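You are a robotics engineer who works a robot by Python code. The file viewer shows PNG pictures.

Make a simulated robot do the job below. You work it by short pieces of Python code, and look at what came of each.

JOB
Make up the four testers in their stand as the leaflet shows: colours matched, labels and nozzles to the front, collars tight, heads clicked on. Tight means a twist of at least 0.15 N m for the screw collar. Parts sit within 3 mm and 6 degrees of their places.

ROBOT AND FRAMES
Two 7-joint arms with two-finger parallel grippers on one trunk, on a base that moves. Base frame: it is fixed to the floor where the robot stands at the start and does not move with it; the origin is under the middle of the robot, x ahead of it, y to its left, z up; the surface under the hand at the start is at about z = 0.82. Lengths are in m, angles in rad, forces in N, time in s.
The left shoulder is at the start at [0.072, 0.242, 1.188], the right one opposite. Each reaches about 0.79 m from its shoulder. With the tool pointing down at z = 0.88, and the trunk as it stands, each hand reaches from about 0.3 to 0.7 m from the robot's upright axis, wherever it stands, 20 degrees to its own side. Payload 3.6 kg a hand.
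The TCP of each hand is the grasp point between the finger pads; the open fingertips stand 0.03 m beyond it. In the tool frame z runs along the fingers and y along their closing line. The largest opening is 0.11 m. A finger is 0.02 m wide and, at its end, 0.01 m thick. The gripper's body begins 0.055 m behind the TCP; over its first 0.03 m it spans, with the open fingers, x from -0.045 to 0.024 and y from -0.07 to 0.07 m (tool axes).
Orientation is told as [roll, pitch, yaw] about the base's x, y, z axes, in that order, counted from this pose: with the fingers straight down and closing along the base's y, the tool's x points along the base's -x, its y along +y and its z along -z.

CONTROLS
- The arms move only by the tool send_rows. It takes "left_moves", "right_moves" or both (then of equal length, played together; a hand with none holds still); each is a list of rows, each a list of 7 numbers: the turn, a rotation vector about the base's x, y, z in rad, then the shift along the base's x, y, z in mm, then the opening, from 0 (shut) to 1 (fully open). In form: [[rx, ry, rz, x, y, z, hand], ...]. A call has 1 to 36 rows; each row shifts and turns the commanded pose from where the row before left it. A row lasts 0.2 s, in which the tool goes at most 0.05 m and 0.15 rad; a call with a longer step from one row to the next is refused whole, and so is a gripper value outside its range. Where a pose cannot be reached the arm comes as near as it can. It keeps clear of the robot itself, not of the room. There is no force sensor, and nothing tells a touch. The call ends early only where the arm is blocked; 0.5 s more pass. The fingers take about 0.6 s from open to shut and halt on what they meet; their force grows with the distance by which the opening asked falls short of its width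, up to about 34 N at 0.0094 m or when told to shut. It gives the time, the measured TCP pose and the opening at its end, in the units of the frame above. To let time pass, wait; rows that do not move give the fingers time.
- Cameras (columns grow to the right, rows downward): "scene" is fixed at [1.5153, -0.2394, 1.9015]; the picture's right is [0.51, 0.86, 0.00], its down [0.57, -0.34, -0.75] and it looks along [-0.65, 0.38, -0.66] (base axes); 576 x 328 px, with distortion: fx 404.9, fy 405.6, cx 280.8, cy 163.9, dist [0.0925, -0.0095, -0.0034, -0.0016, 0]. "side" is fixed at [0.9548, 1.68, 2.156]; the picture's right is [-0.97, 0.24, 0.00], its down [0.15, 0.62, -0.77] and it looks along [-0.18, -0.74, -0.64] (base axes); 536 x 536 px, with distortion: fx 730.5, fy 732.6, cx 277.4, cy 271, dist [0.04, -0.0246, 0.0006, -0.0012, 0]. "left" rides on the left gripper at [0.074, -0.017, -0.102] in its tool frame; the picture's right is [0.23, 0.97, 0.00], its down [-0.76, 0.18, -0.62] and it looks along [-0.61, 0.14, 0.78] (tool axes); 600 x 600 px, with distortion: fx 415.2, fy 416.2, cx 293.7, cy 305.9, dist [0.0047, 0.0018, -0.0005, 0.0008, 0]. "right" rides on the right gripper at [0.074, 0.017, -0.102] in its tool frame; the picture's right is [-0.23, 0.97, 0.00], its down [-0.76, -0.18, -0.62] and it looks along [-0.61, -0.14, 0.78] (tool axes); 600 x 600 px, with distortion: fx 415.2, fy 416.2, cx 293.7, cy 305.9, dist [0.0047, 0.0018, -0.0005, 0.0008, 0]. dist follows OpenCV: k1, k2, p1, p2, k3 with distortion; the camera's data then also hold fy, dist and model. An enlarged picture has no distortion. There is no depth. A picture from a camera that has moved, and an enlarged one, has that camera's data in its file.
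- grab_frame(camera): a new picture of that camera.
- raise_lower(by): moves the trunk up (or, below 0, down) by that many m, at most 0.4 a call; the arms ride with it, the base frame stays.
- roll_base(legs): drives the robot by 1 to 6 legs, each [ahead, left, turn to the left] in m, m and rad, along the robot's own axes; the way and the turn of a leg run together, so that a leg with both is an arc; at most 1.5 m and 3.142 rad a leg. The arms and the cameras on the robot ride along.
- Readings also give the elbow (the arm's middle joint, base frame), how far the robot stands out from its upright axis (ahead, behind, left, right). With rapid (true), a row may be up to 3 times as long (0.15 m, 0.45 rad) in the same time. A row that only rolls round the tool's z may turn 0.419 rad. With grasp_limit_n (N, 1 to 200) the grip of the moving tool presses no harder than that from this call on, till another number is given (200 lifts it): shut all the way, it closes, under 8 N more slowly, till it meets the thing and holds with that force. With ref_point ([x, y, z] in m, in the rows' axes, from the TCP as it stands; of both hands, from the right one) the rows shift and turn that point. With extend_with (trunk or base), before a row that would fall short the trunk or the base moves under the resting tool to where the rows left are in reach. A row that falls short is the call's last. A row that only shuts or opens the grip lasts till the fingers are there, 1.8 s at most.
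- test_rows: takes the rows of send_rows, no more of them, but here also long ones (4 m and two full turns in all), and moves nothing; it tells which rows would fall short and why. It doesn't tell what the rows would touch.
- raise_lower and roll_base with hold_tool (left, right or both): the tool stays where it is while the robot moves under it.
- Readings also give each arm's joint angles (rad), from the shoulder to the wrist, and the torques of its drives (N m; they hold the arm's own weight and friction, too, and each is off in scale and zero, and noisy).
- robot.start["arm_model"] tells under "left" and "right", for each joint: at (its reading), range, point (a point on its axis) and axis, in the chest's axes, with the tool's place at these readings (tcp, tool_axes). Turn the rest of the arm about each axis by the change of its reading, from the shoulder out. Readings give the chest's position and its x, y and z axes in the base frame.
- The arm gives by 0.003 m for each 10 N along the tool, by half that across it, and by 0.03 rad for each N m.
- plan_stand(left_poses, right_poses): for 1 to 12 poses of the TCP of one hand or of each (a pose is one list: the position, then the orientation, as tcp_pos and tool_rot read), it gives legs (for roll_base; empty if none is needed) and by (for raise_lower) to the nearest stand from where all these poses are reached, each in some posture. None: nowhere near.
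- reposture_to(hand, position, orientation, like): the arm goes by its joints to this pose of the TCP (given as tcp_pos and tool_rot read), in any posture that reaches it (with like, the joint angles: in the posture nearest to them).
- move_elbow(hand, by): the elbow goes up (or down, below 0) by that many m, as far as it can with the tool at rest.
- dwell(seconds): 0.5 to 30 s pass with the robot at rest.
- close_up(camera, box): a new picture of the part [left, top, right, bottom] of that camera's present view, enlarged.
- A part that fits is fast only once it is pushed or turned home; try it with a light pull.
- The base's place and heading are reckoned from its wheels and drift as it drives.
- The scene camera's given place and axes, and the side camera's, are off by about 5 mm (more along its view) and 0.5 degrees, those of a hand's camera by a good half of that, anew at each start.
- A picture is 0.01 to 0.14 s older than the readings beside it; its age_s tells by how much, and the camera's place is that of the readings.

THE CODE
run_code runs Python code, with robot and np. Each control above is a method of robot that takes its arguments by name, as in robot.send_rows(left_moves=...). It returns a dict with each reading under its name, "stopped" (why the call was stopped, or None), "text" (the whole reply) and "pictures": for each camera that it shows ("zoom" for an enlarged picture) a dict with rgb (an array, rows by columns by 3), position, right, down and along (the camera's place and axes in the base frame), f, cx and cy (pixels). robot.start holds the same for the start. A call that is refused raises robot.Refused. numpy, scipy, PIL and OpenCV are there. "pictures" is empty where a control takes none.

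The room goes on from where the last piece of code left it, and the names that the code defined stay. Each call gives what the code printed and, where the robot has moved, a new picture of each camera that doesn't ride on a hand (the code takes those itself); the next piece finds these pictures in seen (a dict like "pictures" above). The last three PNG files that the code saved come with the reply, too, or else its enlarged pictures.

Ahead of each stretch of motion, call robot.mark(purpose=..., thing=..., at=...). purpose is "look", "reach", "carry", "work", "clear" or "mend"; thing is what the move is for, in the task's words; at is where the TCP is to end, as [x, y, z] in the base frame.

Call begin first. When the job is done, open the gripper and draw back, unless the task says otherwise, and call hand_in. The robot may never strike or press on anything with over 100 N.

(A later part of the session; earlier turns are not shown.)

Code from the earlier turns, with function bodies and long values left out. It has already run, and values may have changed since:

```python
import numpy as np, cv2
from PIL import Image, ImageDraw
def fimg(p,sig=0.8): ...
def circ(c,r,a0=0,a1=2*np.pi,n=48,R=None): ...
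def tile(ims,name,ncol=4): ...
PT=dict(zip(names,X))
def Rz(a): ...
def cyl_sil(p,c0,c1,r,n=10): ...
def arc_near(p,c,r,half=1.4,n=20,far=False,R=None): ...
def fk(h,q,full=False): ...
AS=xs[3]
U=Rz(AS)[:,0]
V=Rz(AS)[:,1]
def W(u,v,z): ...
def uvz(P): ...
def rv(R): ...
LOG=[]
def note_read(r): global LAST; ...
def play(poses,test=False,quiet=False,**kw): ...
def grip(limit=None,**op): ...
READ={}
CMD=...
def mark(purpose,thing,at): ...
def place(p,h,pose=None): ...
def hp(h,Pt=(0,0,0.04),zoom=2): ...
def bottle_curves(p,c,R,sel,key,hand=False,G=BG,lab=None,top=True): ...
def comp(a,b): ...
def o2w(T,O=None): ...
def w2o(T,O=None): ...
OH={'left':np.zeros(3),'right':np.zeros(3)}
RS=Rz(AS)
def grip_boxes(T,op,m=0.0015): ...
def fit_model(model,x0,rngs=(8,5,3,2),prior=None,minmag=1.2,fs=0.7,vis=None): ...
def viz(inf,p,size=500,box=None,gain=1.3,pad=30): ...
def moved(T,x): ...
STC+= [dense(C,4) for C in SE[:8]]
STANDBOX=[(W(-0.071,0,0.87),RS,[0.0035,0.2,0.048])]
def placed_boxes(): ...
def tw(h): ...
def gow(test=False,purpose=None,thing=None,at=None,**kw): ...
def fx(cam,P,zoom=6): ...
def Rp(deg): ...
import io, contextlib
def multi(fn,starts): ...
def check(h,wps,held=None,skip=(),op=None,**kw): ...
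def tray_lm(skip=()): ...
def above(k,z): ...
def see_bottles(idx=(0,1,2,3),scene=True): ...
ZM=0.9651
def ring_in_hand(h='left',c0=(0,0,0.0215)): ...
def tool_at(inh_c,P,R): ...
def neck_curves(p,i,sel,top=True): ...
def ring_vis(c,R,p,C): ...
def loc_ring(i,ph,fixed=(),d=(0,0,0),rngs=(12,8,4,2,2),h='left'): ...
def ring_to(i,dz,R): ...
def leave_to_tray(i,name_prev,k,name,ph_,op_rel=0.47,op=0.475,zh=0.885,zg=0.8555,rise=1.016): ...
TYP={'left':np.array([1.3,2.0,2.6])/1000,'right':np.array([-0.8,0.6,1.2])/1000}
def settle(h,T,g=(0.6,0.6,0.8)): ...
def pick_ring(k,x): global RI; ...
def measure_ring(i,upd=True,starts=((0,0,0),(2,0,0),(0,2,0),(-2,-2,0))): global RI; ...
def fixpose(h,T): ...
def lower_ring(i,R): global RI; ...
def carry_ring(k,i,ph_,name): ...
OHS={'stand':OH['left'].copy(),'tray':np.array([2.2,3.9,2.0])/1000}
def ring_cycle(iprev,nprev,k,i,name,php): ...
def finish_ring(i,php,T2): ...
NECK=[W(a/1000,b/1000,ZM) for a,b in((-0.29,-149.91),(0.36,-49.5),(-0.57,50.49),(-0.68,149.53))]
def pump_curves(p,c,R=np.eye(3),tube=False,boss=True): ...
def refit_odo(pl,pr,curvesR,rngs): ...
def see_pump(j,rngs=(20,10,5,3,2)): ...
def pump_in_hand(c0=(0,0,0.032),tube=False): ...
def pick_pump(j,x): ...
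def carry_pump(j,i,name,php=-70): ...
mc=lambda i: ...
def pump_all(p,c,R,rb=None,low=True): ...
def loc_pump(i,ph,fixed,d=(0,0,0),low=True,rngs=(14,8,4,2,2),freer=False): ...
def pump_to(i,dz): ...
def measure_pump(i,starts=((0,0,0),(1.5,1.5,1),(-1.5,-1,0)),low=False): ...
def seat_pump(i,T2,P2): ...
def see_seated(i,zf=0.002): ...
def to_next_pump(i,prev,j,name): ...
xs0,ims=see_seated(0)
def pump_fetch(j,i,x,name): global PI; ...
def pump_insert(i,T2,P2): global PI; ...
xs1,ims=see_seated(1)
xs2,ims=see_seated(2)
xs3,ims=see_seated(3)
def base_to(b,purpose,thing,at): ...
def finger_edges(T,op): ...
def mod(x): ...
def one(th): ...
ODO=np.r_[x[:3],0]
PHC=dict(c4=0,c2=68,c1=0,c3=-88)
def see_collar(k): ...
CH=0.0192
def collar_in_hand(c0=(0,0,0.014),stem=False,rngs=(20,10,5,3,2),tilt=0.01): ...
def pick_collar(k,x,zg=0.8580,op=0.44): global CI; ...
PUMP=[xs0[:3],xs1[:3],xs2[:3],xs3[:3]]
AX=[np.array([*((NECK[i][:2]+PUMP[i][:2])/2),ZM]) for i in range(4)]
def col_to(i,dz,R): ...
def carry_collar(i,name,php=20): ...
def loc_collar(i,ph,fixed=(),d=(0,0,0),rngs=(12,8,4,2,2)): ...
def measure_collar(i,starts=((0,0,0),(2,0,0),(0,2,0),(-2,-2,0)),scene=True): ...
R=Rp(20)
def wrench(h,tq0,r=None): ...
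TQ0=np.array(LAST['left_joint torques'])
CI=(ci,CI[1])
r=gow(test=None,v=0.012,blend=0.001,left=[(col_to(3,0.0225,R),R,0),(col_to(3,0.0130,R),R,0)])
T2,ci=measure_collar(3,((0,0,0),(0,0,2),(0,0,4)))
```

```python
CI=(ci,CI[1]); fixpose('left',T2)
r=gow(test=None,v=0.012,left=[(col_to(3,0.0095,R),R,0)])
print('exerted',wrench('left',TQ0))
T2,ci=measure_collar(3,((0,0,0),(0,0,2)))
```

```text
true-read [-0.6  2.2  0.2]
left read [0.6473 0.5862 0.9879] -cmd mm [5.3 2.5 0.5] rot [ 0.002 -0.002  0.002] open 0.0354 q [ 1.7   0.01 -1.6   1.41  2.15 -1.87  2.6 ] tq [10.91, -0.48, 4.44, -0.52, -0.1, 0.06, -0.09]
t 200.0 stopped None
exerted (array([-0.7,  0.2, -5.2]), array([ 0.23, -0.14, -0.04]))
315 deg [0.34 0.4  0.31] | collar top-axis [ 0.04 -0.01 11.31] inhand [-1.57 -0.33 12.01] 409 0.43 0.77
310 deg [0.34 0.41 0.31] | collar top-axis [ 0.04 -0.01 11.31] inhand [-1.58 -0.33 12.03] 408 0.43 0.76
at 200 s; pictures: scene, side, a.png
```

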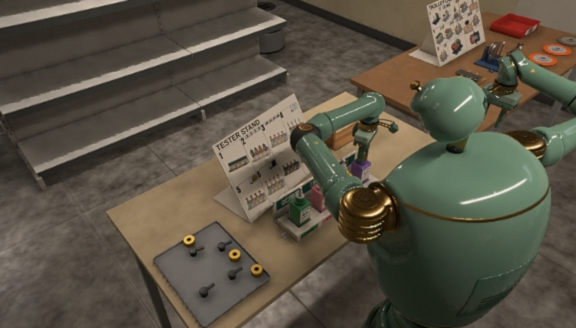

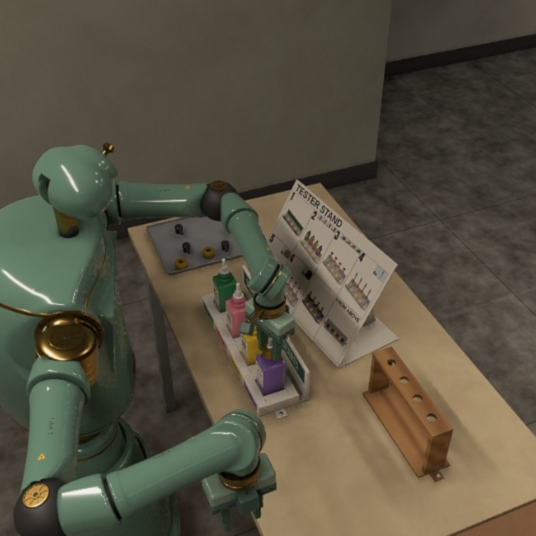

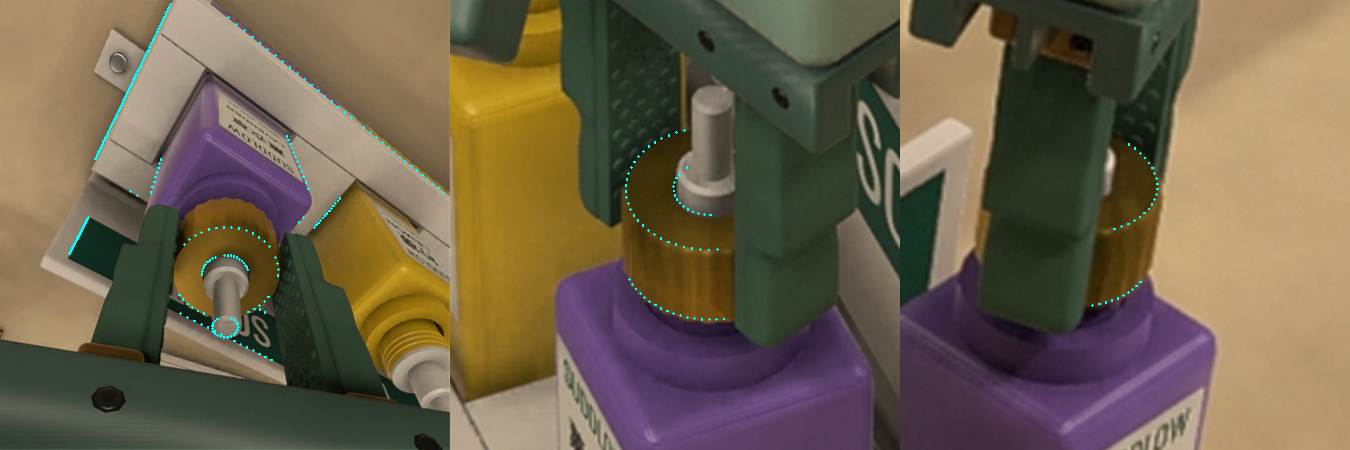

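```python
def twist(dphi,dz,step=0.28,op=None,about=None,quiet=False,kw={}):
    """turn the commanded pose about the held collar's axis (vertical), sinking dz meanwhile"""
    p0,R0_,o=CMD['left']; o=o if op is None else op; off=CI[0]*[1,1,0] if about is None else about; c=p0+R0_@off; a=np.radians(dphi)
    for st_ in(step,0.145):
        n=max(2,int(np.ceil(abs(a)/st_))+1); w=np.ones(n); w[0]=w[-1]=0.5; s=np.cumsum(w)/w.sum()
        poses=[(c+[0,0,dz*t]-Rz(a*t)@R0_@off,Rz(a*t)@R0_,o) for t in s]
        try: return play({'left':poses},quiet=quiet,**kw)
        except robot.Refused as e: print('refused',str(e)[:200])
def phi_now(): R=tw('left')[1]; return np.degrees(np.arctan2(R[1,0],R[0,0])-AS)
mark('work','screw collar on lavender bottle',CMD['left'][0]-[0,0,0.006])
r=twist(-110,-0.0008); print('exerted',wrench('left',TQ0),phi_now())
T2,ci=measure_collar(3,((0,0,0),(0,0,2)))
```

```text
left read [0.6445 0.5833 0.9882] -cmd mm [3.9 1.8 1.6] rot [-0.001 -0.006  0.008] open 0.0354 q [ 1.45 -0.02 -1.29  1.41  2.09 -2.27  0.86] tq [12.09, -1.58, 3.93, 0.5, -0.2, -0.42, -0.12]
t 202.1 stopped None
exerted (array([ 3.6, -1.2, -3.3]), array([-0.11,  0.81, -0.07])) -90.00000000000006
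285 deg [-0.18 -0.34  0.36] | collar top-axis [-0.4   0.41 10.12] inhand [-1.52 -0.22 11.83] 356 0.43 0.8
285 deg [-0.17 -0.34  0.36] | collar top-axis [-0.4   0.41 10.12] inhand [-1.52 -0.22 11.84] 356 0.43 0.8
at 202 s; pictures: scene, side, a.png
```

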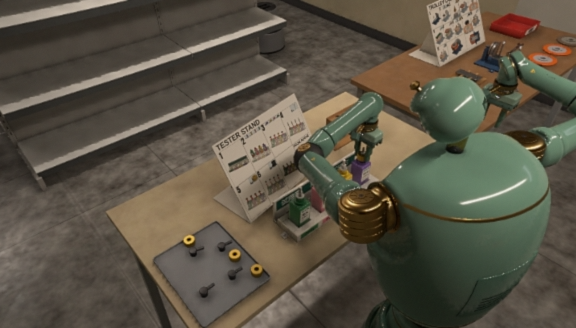

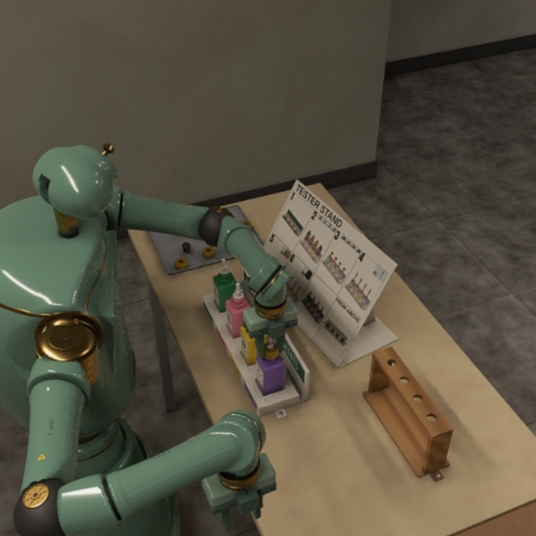

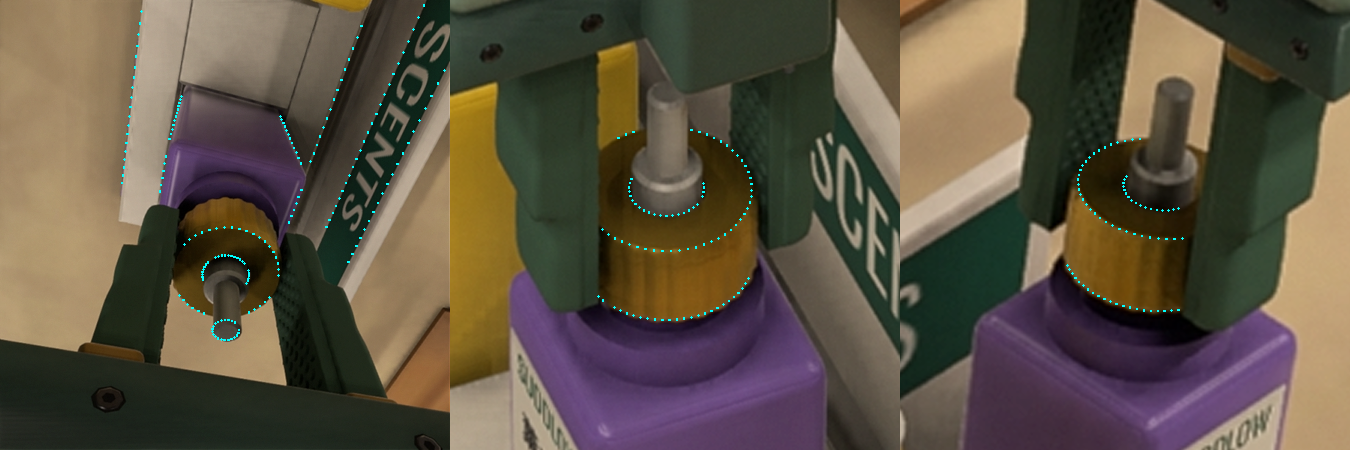

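```python
def elbow(h='left'): return np.round(uvz(o2w((np.array(LAST[h+'_elbow']),np.eye(3)))[0]),3)
print(elbow(), np.round(uvz(o2w((np.array(LOG[-2][1]['left_elbow']),np.eye(3)))[0]),3))
r=twist(-100,-0.0011); print('exerted',wrench('left',TQ0),phi_now(),elbow())
T2,ci=measure_collar(3,((0,0,0),(0,0,2)))
```

```text
[ 0.017 -0.133  1.121] [ 0.003 -0.141  1.186]
left read [0.6442 0.5854 0.9867] -cmd mm [5.3 2.  1.2] rot [-0.003 -0.001  0.003] open 0.0354 q [ 1.35 -0.06 -1.15  1.4   2.07 -2.47 -0.8 ] tq [11.01, -2.19, 3.74, 0.91, -0.29, -0.36, -0.03]
t 204.1 stopped None
exerted (array([ 5.7, -1.1, -4.2]), array([-0.02,  1.26,  0.01])) 170.00000000000006 [ 0.028 -0.128  1.095]
270 deg [ 0.23 -1.07  0.36] | collar top-axis [-1.05  0.47  9.7 ] inhand [-2.75  0.55 14.64] 350 0.42 0.77
277 deg [ 0.37 -0.99  0.4 ] | collar top-axis [-1.12  0.71  9.48] inhand [-1.09 -0.18 11.03] 351 0.31 0.79
at 204 s; pictures: scene, side, a.png
```

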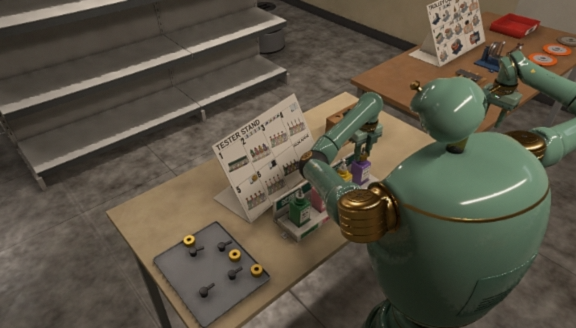

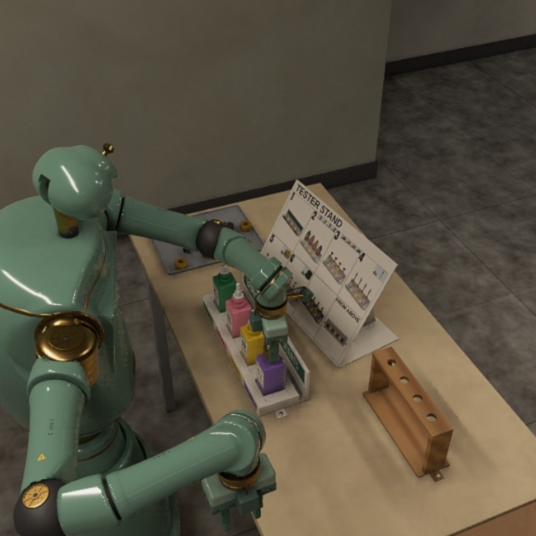

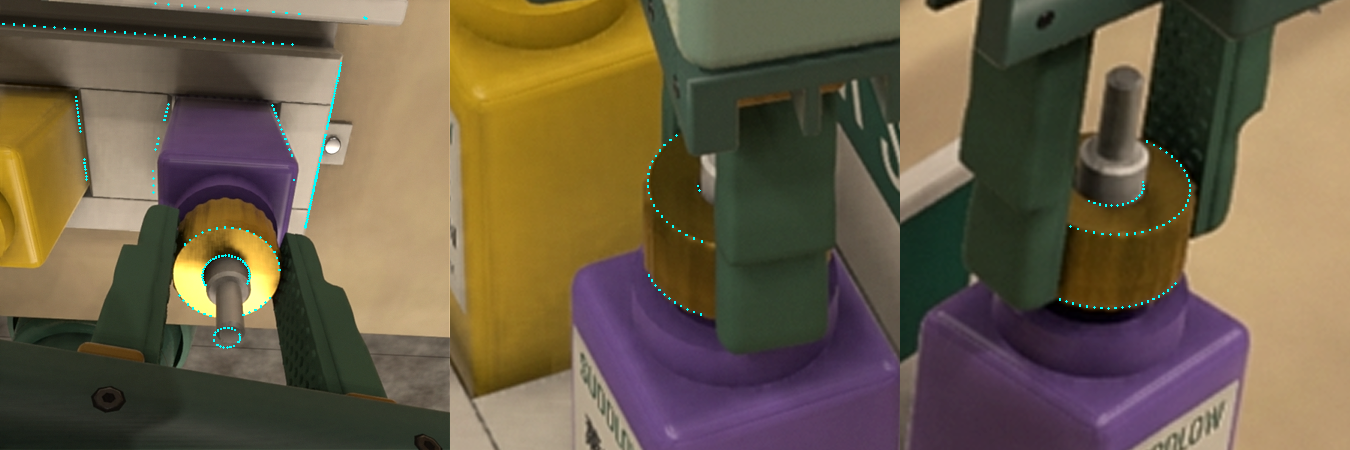

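```python
def twist(dphi,dz,step=0.28,op=None,about=None,quiet=False,kw={},duv=(0,0)):
    p0,R0_,o=CMD['left']; o=o if op is None else op; off=CI[0]*[1,1,0] if about is None else about; c=p0+R0_@off; a=np.radians(dphi)
    dl=Rz(-ODO[2])@(duv[0]*U+duv[1]*V)
    for st_ in(step,0.145):
        n=max(2,int(np.ceil(abs(a)/st_))+1); w=np.ones(n); w[0]=w[-1]=0.5; s=np.cumsum(w)/w.sum()
        poses=[(c+[0,0,dz*t]+dl*min(1,3*t)-Rz(a*t)@R0_@off,Rz(a*t)@R0_,o) for t in s]
        try: return play({'left':poses},quiet=quiet,**kw)
        except robot.Refused as e: print('refused',str(e)[:200])
def collar_fixed(i,z0,rngs=(8,5,3,2),name='a'):
    """collar top from the two fixed cameras alone"""
    c0=AX[i]+[0,0,z0]; ps=[fx('side',c0),fx('scene',c0)]; gb=grip_boxes(tw('left'),LAST['left_opening'],0.002)
    def one(dz):
        def mod(x):
            stem=[(np.array([x[0],x[1],PUMP[i][2]+0.025]),RS,[0.0042,0.0042,0.0098]),(np.array([x[0],x[1],PUMP[i][2]+0.0075]),RS,[0.0065,0.0065,0.0072])]
            return [(p,C,gb+stem) for p in ps for C in(circ(x,0.01705,n=72),arc_near(p,x,0.0075,1.4),arc_near(p,x-[0,0,CH],0.0178,1.2,n=30))+tuple(cyl_sil(p,x-[0,0,0.002],x-[0,0,CH-0.002],0.018))]
        x,inf=fit_model(mod,c0+[0,0,dz],rngs=rngs); print('collar top',np.round(RS.T@(x-AX[i])*1000,2),inf['n'],inf['med'],inf['inl']); return x,inf
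    x,inf=multi(one,[0,0.0012,-0.0012]); tile([viz(inf,p,400,pad=50) for p in ps],name); return x
r=twist(-110,-0.0010,duv=(0.0008,-0.0003)); print(phi_now(),elbow())
x=collar_fixed(3,0.008)
```

```text
left read [0.6478 0.5877 0.9862] -cmd mm [5.7 3.3 1.7] rot [0.003 0.    0.003] open 0.0354 q [ 1.29 -0.08 -1.09  1.42  2.08 -2.57 -2.66] tq [11.33, -2.61, 3.91, 1.5, 0.05, -0.27, -0.05]
t 206.1 stopped None
59.99999999999993 [ 0.035 -0.121  1.078]
133 collar top [0.56 0.29 8.38] 157 0.39 0.85
133 collar top [0.56 0.3  8.38] 157 0.39 0.85
133 collar top [0.56 0.29 8.38] 157 0.39 0.85
at 206 s; pictures: scene, side, a.png
```

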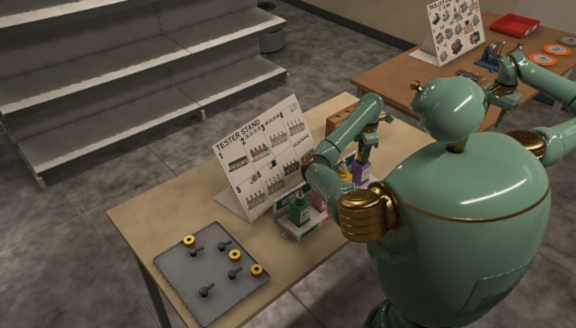

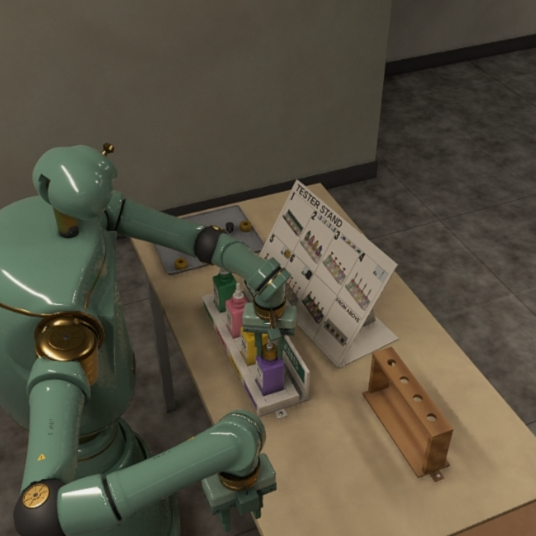

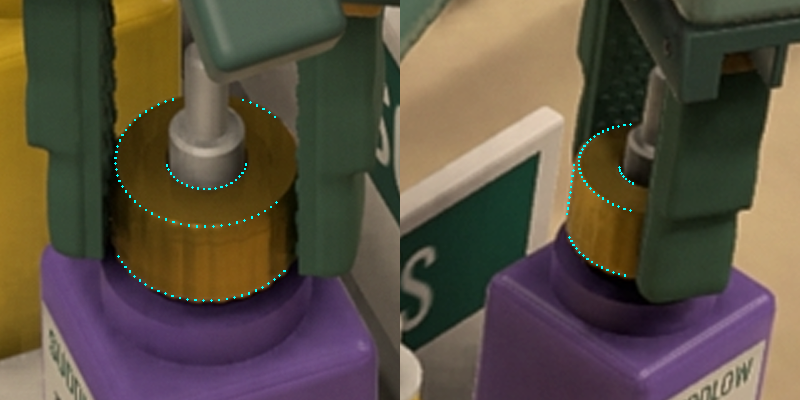

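```python
def rewind(i,ctop,dphi,zin=0.0145,op=0.42):
    grip(left=op)
    p0,R0_,o=CMD['left']; a=np.radians(dphi); tgt=w2o((ctop+[0,0,zin]-OH['left'],np.eye(3)))[0]
    n=int(np.ceil(abs(a)/0.38))+1; w=np.ones(n); w[0]=w[-1]=0.5; s=np.cumsum(w)/w.sum()
    try: return play({'left':[(p0+(tgt-p0)*t,Rz(a*t)@R0_,op) for t in s]})
    except robot.Refused as e: print('refused',e)
r=rewind(3,AX[3]+[0,0,0.0084],320); print(phi_now(),elbow())
CI,inf,ph=collar_in_hand((0,0,0.0145),True)
x=collar_fixed(3,0.0084,name='b'); tile([viz(inf,ph,450,(0,0,600,600))],'a')
```

```text
left read [0.6469 0.5875 0.9843] -cmd mm [ 4.8  3.1 -0.2] rot [0.003 0.    0.003] open 0.0464 q [ 1.29 -0.08 -1.09  1.42  2.07 -2.57 -2.66] tq [12.57, -2.45, 4.61, 2.13, -0.06, -0.15, 0.03]
t 206.7 stopped None
left read [0.6455 0.5856 0.9868] -cmd mm [ 5.   2.5 -2. ] rot [0.001 0.003 0.01 ] open 0.0464 q [ 2.03 -0.06 -2.02  1.42  2.38 -1.4   2.33] tq [13.5, 0.95, 4.88, -1.86, 0.0, -0.14, -0.02]
t 210.3 stopped None
19.999999999999964 [ 0.022 -0.12   1.276]
collar in hand [ 0.76  0.22 12.76] [ 0.25 -0.17] 69 0.39 0.74
109 collar top [0.52 0.43 8.47] 135 0.39 0.81
109 collar top [0.52 0.43 8.47] 135 0.39 0.81
109 collar top [0.52 0.43 8.47] 135 0.39 0.81
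at 210 s; pictures: scene, side, b.png, a.png
```

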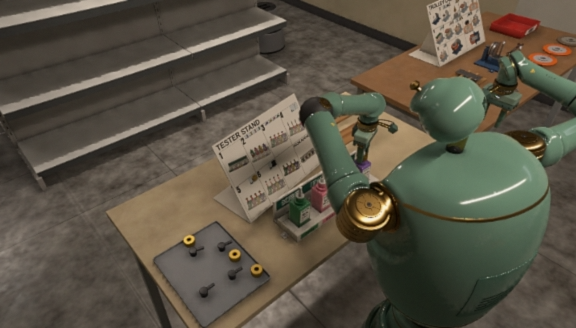

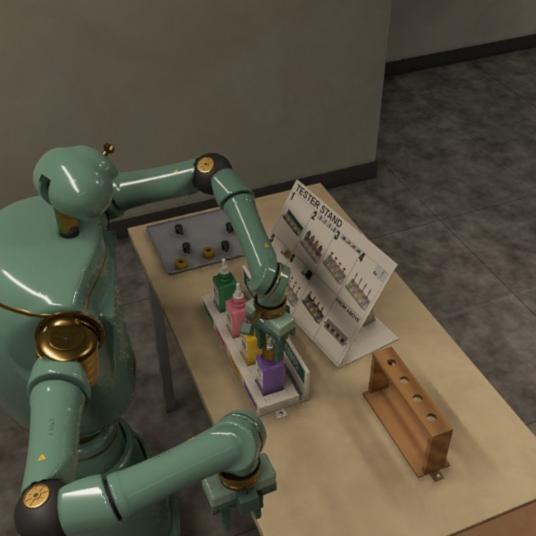

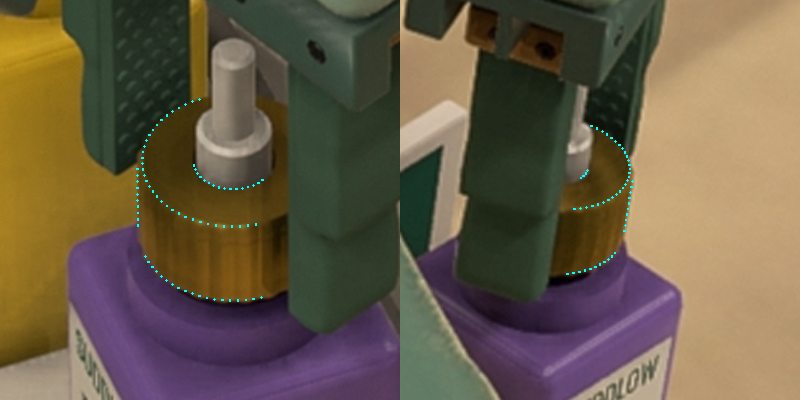

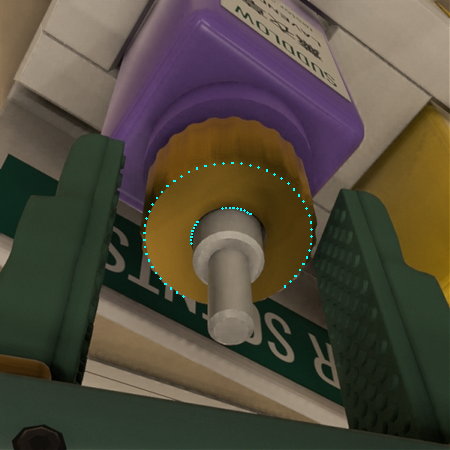

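```python
r=grip(limit=11,left=0)
CI=(np.array([0.0004,0,0.013]),CI[1])
def tq7(): return LAST['left_joint torques'][6]
def lagz(): return rv(READ['left'][1]@CMD['left'][1].T)[2]
for n_ in range(3):
    r=twist(-105,-0.00095,quiet=True); print('phi',round(phi_now()),'tq7',tq7(),'lag',round(lagz(),3),'q7',LAST['left_joint angles'][6],'err',np.round((READ['left'][0]-CMD['left'][0])*1000,1),'open',LAST['left_opening'],elbow(),r['stopped'])
    with contextlib.redirect_stdout(io.StringIO()): x=collar_fixed(3,0.0084-0.00095*(n_+1))
    print('   top',np.round(RS.T@(x-AX[3])*1000,2))
    if abs(tq7())>0.17 or r['stopped']: break
```

```text
left read [0.6451 0.5854 0.9865] -cmd mm [ 4.6  2.3 -2.3] rot [ 0.004 -0.001  0.004] open 0.0352 q [ 2.02 -0.06 -2.02  1.41  2.38 -1.4   2.33] tq [13.46, 0.67, 5.09, -2.39, -0.05, -0.22, 0.01]
t 211.4 stopped None
phi -85 tq7 0.04 lag -0.003 q7 0.712 err [ 4.   2.3 -1.2] open 0.0352 [ 0.005 -0.135  1.203] None
   top [-0.69  0.66  7.94]
phi 170 tq7 -0.07 lag -0.002 q7 -0.956 err [ 3.6  2.3 -0.6] open 0.0352 [ 0.012 -0.138  1.142] None
   top [-0.84  0.87  7.89]
phi 65 tq7 -0.02 lag -0.003 q7 -2.601 err [5.  2.2 0.2] open 0.0352 [ 0.031 -0.125  1.082] None
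   top [-0.5   0.97  6.81]
at 218 s; pictures: scene, side, a.png
```

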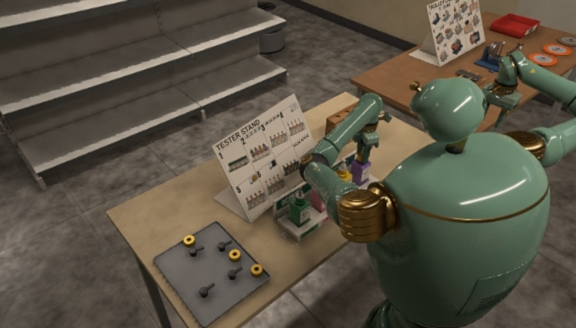

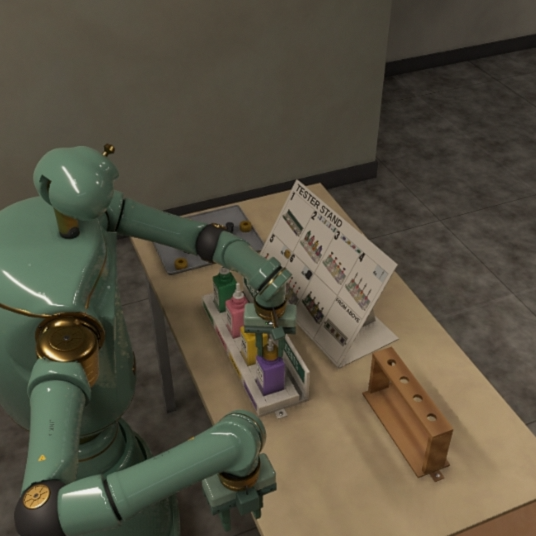

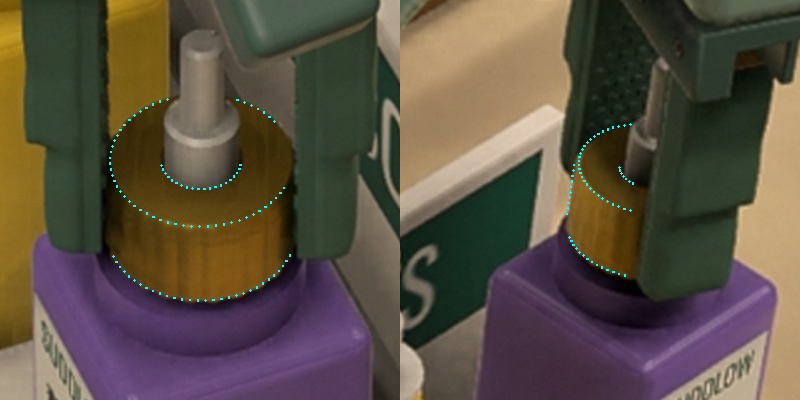

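```python
def collar_fixed(i,z0,rngs=(8,5,3,2),name='a',quiet=True):
    c0=AX[i]+[0,0,z0]; ps=[fx('side',c0),fx('scene',c0)]; gb=grip_boxes(tw('left'),LAST['left_opening'],0.002)
    def one(dz):
        def mod(y):
            x=y[:3]; f=np.array([y[3],y[4],ZM+0.002+y[5]])
            stem=[(f+[0,0,0.025],RS,[0.0042,0.0042,0.0098]),(f+[0,0,0.0075],RS,[0.0065,0.0065,0.0072])]
            out=[(p,C,gb+stem) for p in ps for C in(circ(x,0.01705,n=72),arc_near(p,x,0.0075,1.4),arc_near(p,x-[0,0,CH],0.0178,1.2,n=30))+tuple(cyl_sil(p,x-[0,0,0.002],x-[0,0,CH-0.002],0.018))]
            out+=[(p,C,gb) for p in ps for C in [circ(f+[0,0,0.0354],0.0036,n=24),arc_near(p,f+[0,0,0.0147],0.0069,1.4)]+cyl_sil(p,f+[0,0,0.018],f+[0,0,0.033],0.0041)]
            return out
        y,inf=fit_model(mod,np.r_[c0+[0,0,dz],c0[:2],0],rngs=rngs,prior=lambda y:[(y[3]-y[0])/0.0005,(y[4]-y[1])/0.0005,y[5]/0.002]); return y,inf
    with contextlib.redirect_stdout(io.StringIO()): y,inf=multi(one,[0,0.0012,-0.0012])
    print('   collar top',np.round(RS.T@(y[:3]-AX[i])*1000,2),'pump lifted',round(y[5]*1000,2),'REL',round((y[2]-ZM-y[5])*1000,2),inf['n'],inf['inl'])
    tile([viz(inf,p,400,pad=50) for p in ps],name); return y
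y=collar_fixed(3,0.0068)
```

```text
collar top [-0.5   1.07  6.83] pump lifted 1.14 REL 5.69 240 0.85
at 218 s; pictures: a.png
```

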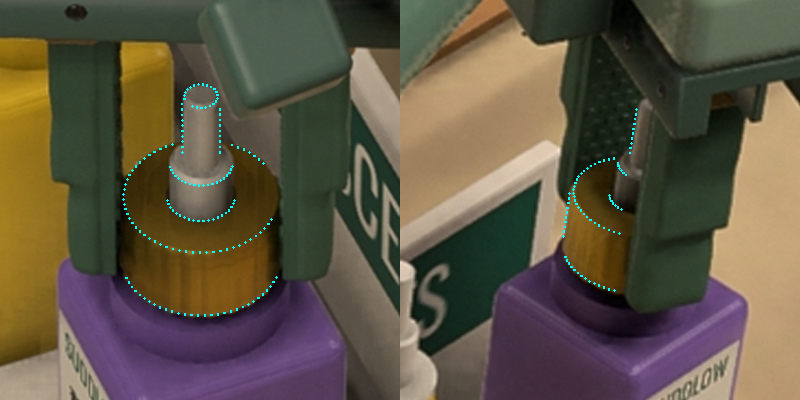

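```python
T=tw('left'); gow(test=None,v=0.01,quiet=True,left=[(T[0]-[0,0,0.0016],T[1],0)])
r=rewind(3,AX[3]+[0,0,0.0057],230,zin=0.0140); print(phi_now(),elbow())
CI,inf,ph=collar_in_hand((0,0,0.0135),True)
r=grip(left=0)
def status(tag=''): print(tag,'phi',round(phi_now()),'tq7',tq7(),'lag',round(lagz(),3),'q7',LAST['left_joint angles'][6],'err',np.round((READ['left'][0]-CMD['left'][0])*1000,1),'open',LAST['left_opening'],'elbow',elbow(),LAST['stopped'])
status(); y=collar_fixed(3,0.0057)
CI=(np.array([CI[0][0]*0.7,0,CI[0][2]]),CI[1])
for n_ in range(3):
    r=twist(-70,-0.0011,quiet=True); status()
    y=collar_fixed(3,y[2]-ZM-0.0005)
    if abs(tq7())>0.15 or r['stopped']: break
```

```text
left read [0.6448 0.5849 0.9834] -cmd mm [ 4.1  1.9 -1. ] rot [0.004 0.    0.   ] open 0.0459 q [ 1.32 -0.07 -1.12  1.42  2.07 -2.52 -2.6 ] tq [12.5, -2.54, 4.79, 1.95, -0.03, -0.18, -0.05]
t 218.6 stopped None
left read [0.6438 0.5835 0.9834] -cmd mm [ 3.3  0.4 -2.2] rot [ 0.    -0.009  0.003] open 0.0459 q [ 1.82  0.   -1.76  1.41  2.22 -1.68  1.01] tq [13.47, 0.15, 5.72, -0.84, -0.01, -0.24, -0.07]
t 221.4 stopped None
-65.00000000000001 [ 0.007 -0.14   1.216]
collar in hand [-0.   -2.06 12.49] [-0.32  0.06] 68 0.34 0.66
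left read [0.644  0.5839 0.9839] -cmd mm [ 3.5  0.8 -1.7] rot [-0.001 -0.01   0.003] open 0.0347 q [ 1.82  0.   -1.76  1.4   2.23 -1.68  1.01] tq [12.96, -0.19, 5.4, -1.17, -0.1, -0.26, -0.08]
t 222.8 stopped None
 phi -65 tq7 -0.08 lag 0.003 q7 1.007 err [ 3.5  0.8 -1.7] open 0.0347 elbow [ 0.009 -0.138  1.219] None
   collar top [-1.64 -0.33  6.13] pump lifted 0.39 REL 5.74 254 0.86
 phi -135 tq7 -0.08 lag 0.003 q7 -0.086 err [ 4.7  1.1 -1. ] open 0.0349 elbow [ 0.007 -0.141  1.176] None
   collar top [-0.55 -0.24  5.3 ] pump lifted -0.14 REL 5.45 166 0.95
 phi 155 tq7 -0.33 lag 0.004 q7 -1.199 err [ 4.8  1.4 -0.2] open 0.0354 elbow [ 0.011 -0.133  1.132] None
   collar top [-0.07 -0.15  4.82] pump lifted -0.01 REL 4.83 163 0.88
at 226 s; pictures: scene, side, a.png
```

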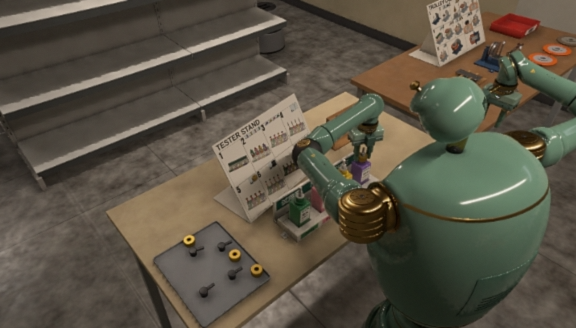

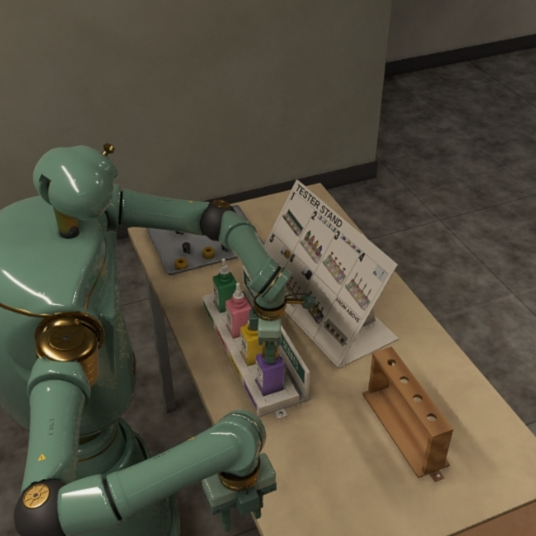

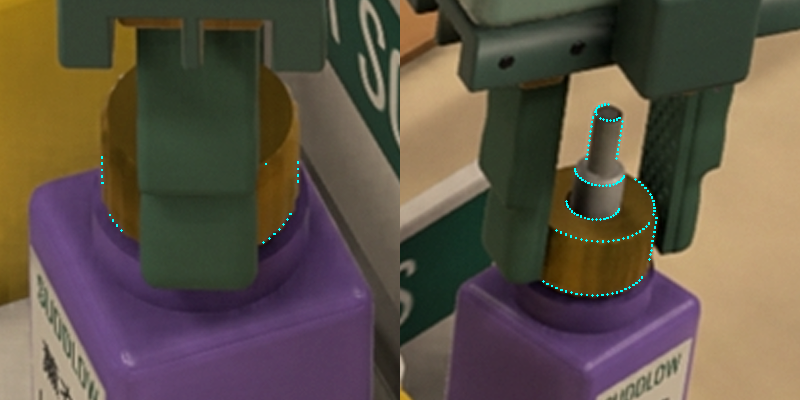

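```python
def hold_read(n=3):
    v=[tq7()]
    for _ in range(n): r=robot.dwell(seconds=0.5); note_read(r); v.append(tq7())
    print('tq7',v,round(np.mean(v),3)); return np.mean(v)
m=hold_read(3)
base7=[r['left_joint torques'][6] for c,r in LOG[:70]]; print('free baseline',np.mean(base7),np.std(base7))
```

```text
tq7 [-0.33, -0.14, -0.14, -0.13] -0.185
free baseline -0.016 0.03502652056452572
at 227 s; pictures: scene, side
```

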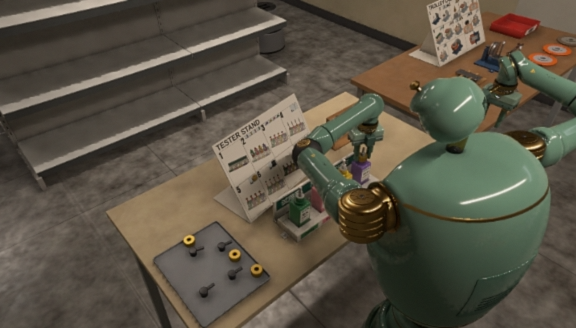

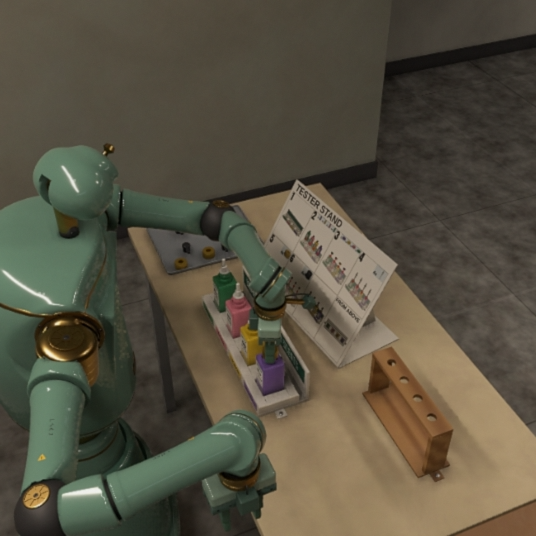

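```python
pa=hp('left',(0.015,0,0.022),5); sa=fx('scene',AX[3])
r=twist(-16,0,step=0.1,quiet=True,kw=dict(grasp_limit_n=13)); status()
pb=hp('left',(0.015,0,0.022),5); sb=fx('scene',AX[3])
y=collar_fixed(3,0.0048,name='b')
tile([Image.fromarray(np.clip(p['rgb']*1.5,0,255).astype(np.uint8)) for p in(pa,pb)],'a')
```

```text
phi 139 tq7 -0.3 lag 0.008 q7 -1.457 err [2.6 2.6 0.7] open 0.0353 elbow [ 0.014 -0.139  1.125] None
   collar top [ 1.94 -2.41  5.33] pump lifted 0.31 REL 5.02 192 0.82
at 228 s; pictures: scene, side, b.png, a.png
```

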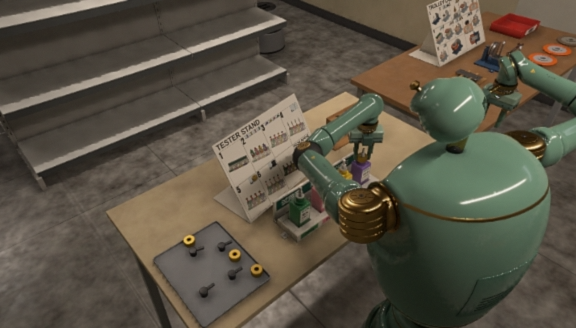

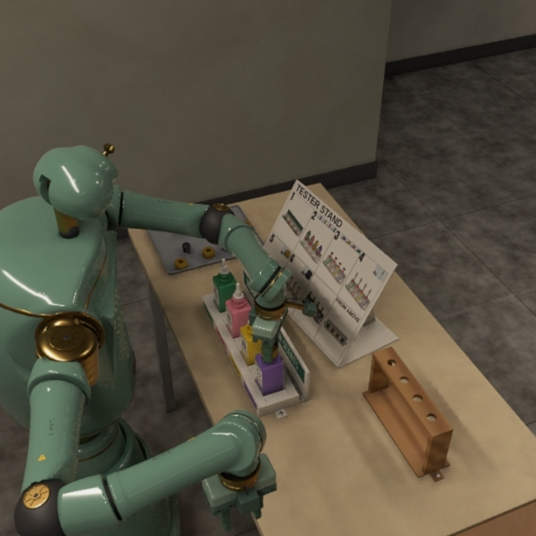

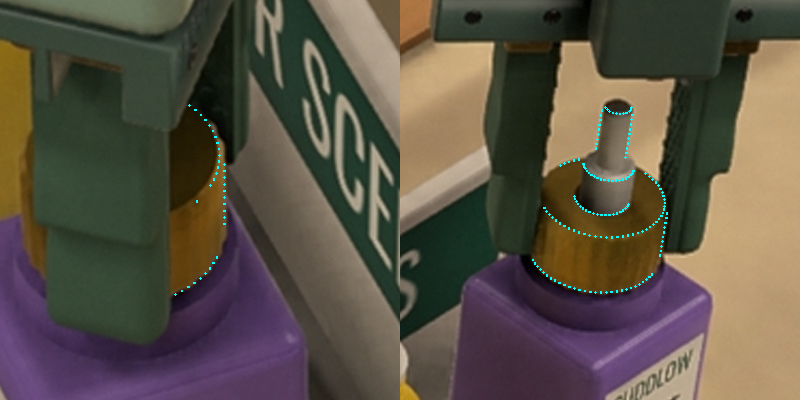

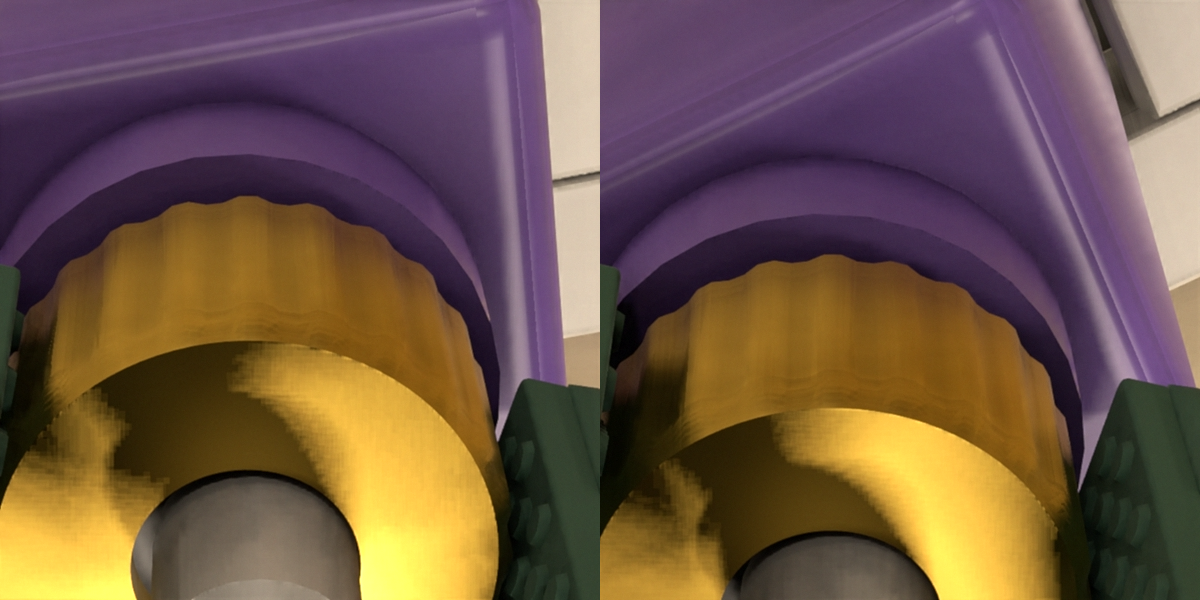

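```python
PHC['c2']=-75
def leave_to_collar(i,prev,k,name,ph_from,zh=0.889,zg=0.858,op=0.44,rise=1.052,op_rel=0.44,ph_to=None):
    ph_to=PHC[k] if ph_to is None else ph_to
    T=tw('left'); up=np.array([*T[0][:2],rise])
    mark('clear',prev,w2o((up,np.eye(3)))[0]); grip(left=op_rel)
    v0=uvz(T[0])[1]; kv=uvz(PT[k]); L1=abs(-0.27-v0); L2=np.hypot(kv[0]+0.02,kv[1]+0.27)+0.06; f=L1/(L1+L2)
    phs=lambda t:Rp(ph_from+(ph_to-ph_from)*t)
    wl=[(up,phs(0.0),op_rel,0.15),(W(-0.02,-0.27,rise),phs(f),op),(above(k,zh+0.045),phs(1),op),(above(k,zh),phs(1),op,0.07)]
    assert abs(ph_to-ph_from)*max(f,1-f)<175
    check('left',wl,skip=(i,),blend=[0.012,0.04,0.03])
    return gow(purpose='reach',thing=name,at=above(k,zg),blend=[0.012,0.04,0.03],left=wl)
k='c3'; r=leave_to_collar(3,'collar on lavender bottle',k,'second collar',-221); print(elbow())
x,inf,ph=see_collar(k); y=collar_fixed(3,0.005,name='b'); tile([viz(inf,ph,450,(0,0,600,600))],'a')
```

```text
left read [0.6453 0.5849 0.9812] -cmd mm [ 4.8  1.8 -2.2] rot [-0.001  0.005  0.003] open 0.0481 q [ 1.48 -0.   -1.33  1.42  2.07 -2.2  -1.46] tq [13.19, -1.58, 5.57, 0.98, 0.01, -0.18, 0.0]
t 228.9 stopped None
clear mm left {'b0': (19, 27), 'b1': (19, 18), 'b2': (19, 11)}
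TEST 26 rows: every row is in reach
left read [0.8209 0.0855 0.89  ] -cmd mm [4.8 2.2 0.2] rot [ 0.002 -0.003 -0.002] open 0.0481 q [ 1.51  1.76 -1.83  2.28  1.7  -1.43 -0.32] tq [2.72, 1.47, 4.65, 0.8, -0.03, -0.22, -0.01]
t 234.5 stopped None
[ 0.255 -0.552  1.193]
seen-expected mm [0.97 1.5  0.51] 127 0.73 0.63
   collar top [0.56 0.72 4.87] pump lifted -0.05 REL 4.91 389 0.89
at 235 s; pictures: scene, side, b.png, a.png
```

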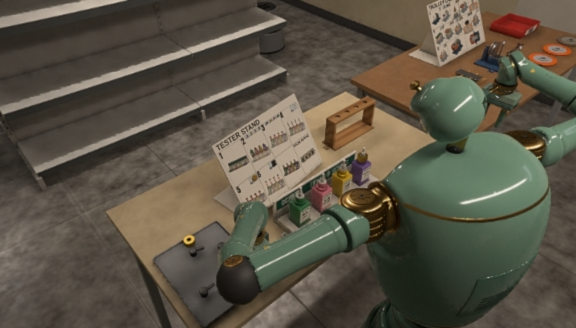

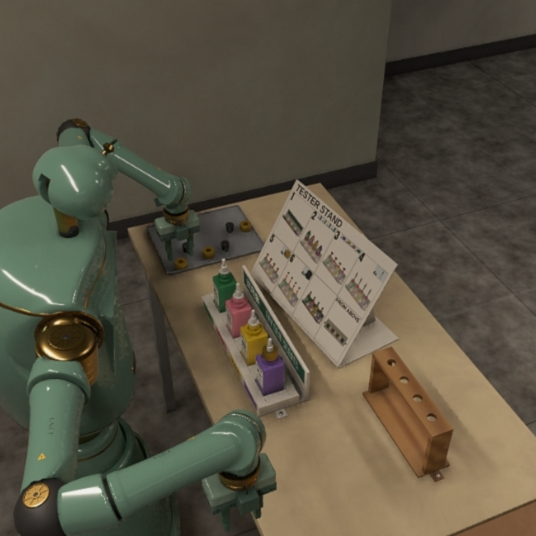

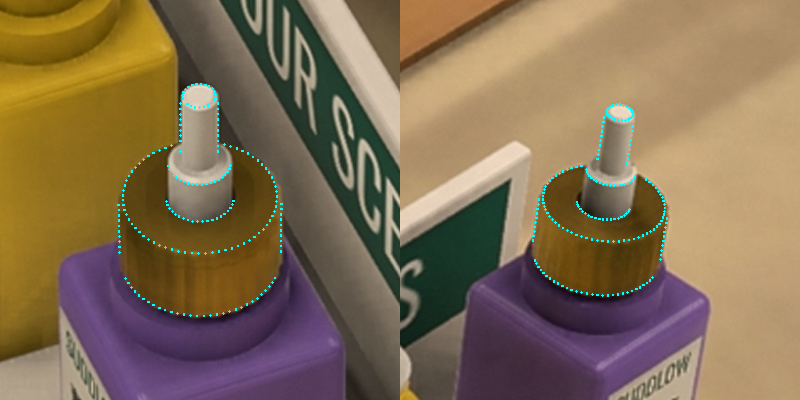

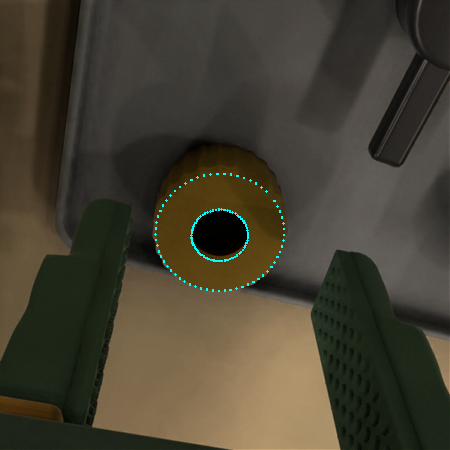

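```python
def carry_collar(i,name,ph_from,php=25):
    R=Rp(php); OH['left']=OHS['stand'].copy(); T=tw('left'); hv=col_to(i,0.045,R)
    L1=0.2; L2=abs(uvz(hv)[1]+0.27); f=L1/(L1+L2)
    wl=[(T[0]+[0,0,0.045],T[1],0,0.12),(W(-0.02,-0.27,1.054),Rp(ph_from+(php-ph_from)*f),0),(np.array([*hv[:2],1.056]),R,0),(hv,R,0,0.05)]
    check('left',wl,held=(np.array([0,0,0.021]),[0.018,0.018,0.01]),op=0.036,skip=(i,),blend=[0.03,0.05,0.012])
    return gow(purpose='carry',thing=name,at=col_to(i,0.012,R),blend=[0.03,0.05,0.012],left=wl)
OHS['stand']=np.array([3.8,2.2,-1.5])/1000; print(OH)
TYP['left']=np.array([4.2,2.4,-0.8])/1000
r=pick_collar(k,x,zg=0.8590,op=0.425)
if 0.034<r['left_opening']<0.037:
    r=carry_collar(2,'second collar',PHC[k])
    if r: T2,ci=measure_collar(2)
```

```text
{'left': array([ 0.0053,  0.0027, -0.0008]), 'right': array([0.0015, 0.004 , 0.0029])}
true-read [-0.6 -0.7 -1.5] OH [ 4.   1.3 -2.1]
left read [0.8223 0.087  0.8604] -cmd mm [ 5.   2.3 -0.7] rot [-0.008 -0.005  0.   ] open 0.047 q [ 1.46  1.71 -1.89  2.24  1.59 -1.31 -0.31] tq [3.09, 1.73, 4.45, 0.93, -0.03, -0.23, -0.03]
t 235.9 stopped None
collar in hand [ 0.69 -0.98 12.79] [0.13 0.48] 121 0.43 0.67
left read [0.8221 0.0866 0.8604] -cmd mm [ 4.8  1.9 -0.7] rot [-0.008 -0.005  0.   ] open 0.0353 q [ 1.46  1.71 -1.89  2.23  1.59 -1.31 -0.31] tq [2.79, 1.32, 4.5, 0.74, 0.03, -0.25, -0.05]
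t 236.9 stopped None
collar in hand [-1.71  0.05 16.09] [-0.2   0.03] 117 0.95 0.53
clear mm left {'b0': (21, 30), 'b1': (21, 38)}
TEST 23 rows: every row is in reach
left read [0.6697 0.4904 1.0263] -cmd mm [ 2.9  1.7 -1.4] rot [ 0.007 -0.002 -0.001] open 0.035 q [ 1.93  0.32 -1.76  1.8   2.27 -1.68  2.64] tq [12.52, 0.1, 5.77, -0.89, -0.04, -0.15, -0.07]
t 241.9 stopped None
279 deg [0.01 0.   0.03] | collar top-axis [ 1.52  0.45 45.64] inhand [-1.77 -0.   16.01] 340 0.42 0.82
279 deg [0.01 0.   0.03] | collar top-axis [ 1.52  0.45 45.64] inhand [-1.77 -0.   16.01] 340 0.42 0.82
279 deg [0.01 0.   0.03] | collar top-axis [ 1.52  0.45 45.64] inhand [-1.76 -0.   16.01] 340 0.42 0.82
279 deg [0.01 0.   0.03] | collar top-axis [ 1.52  0.45 45.64] inhand [-1.76 -0.   16.01] 340 0.42 0.82
at 242 s; pictures: scene, side, a.png
```

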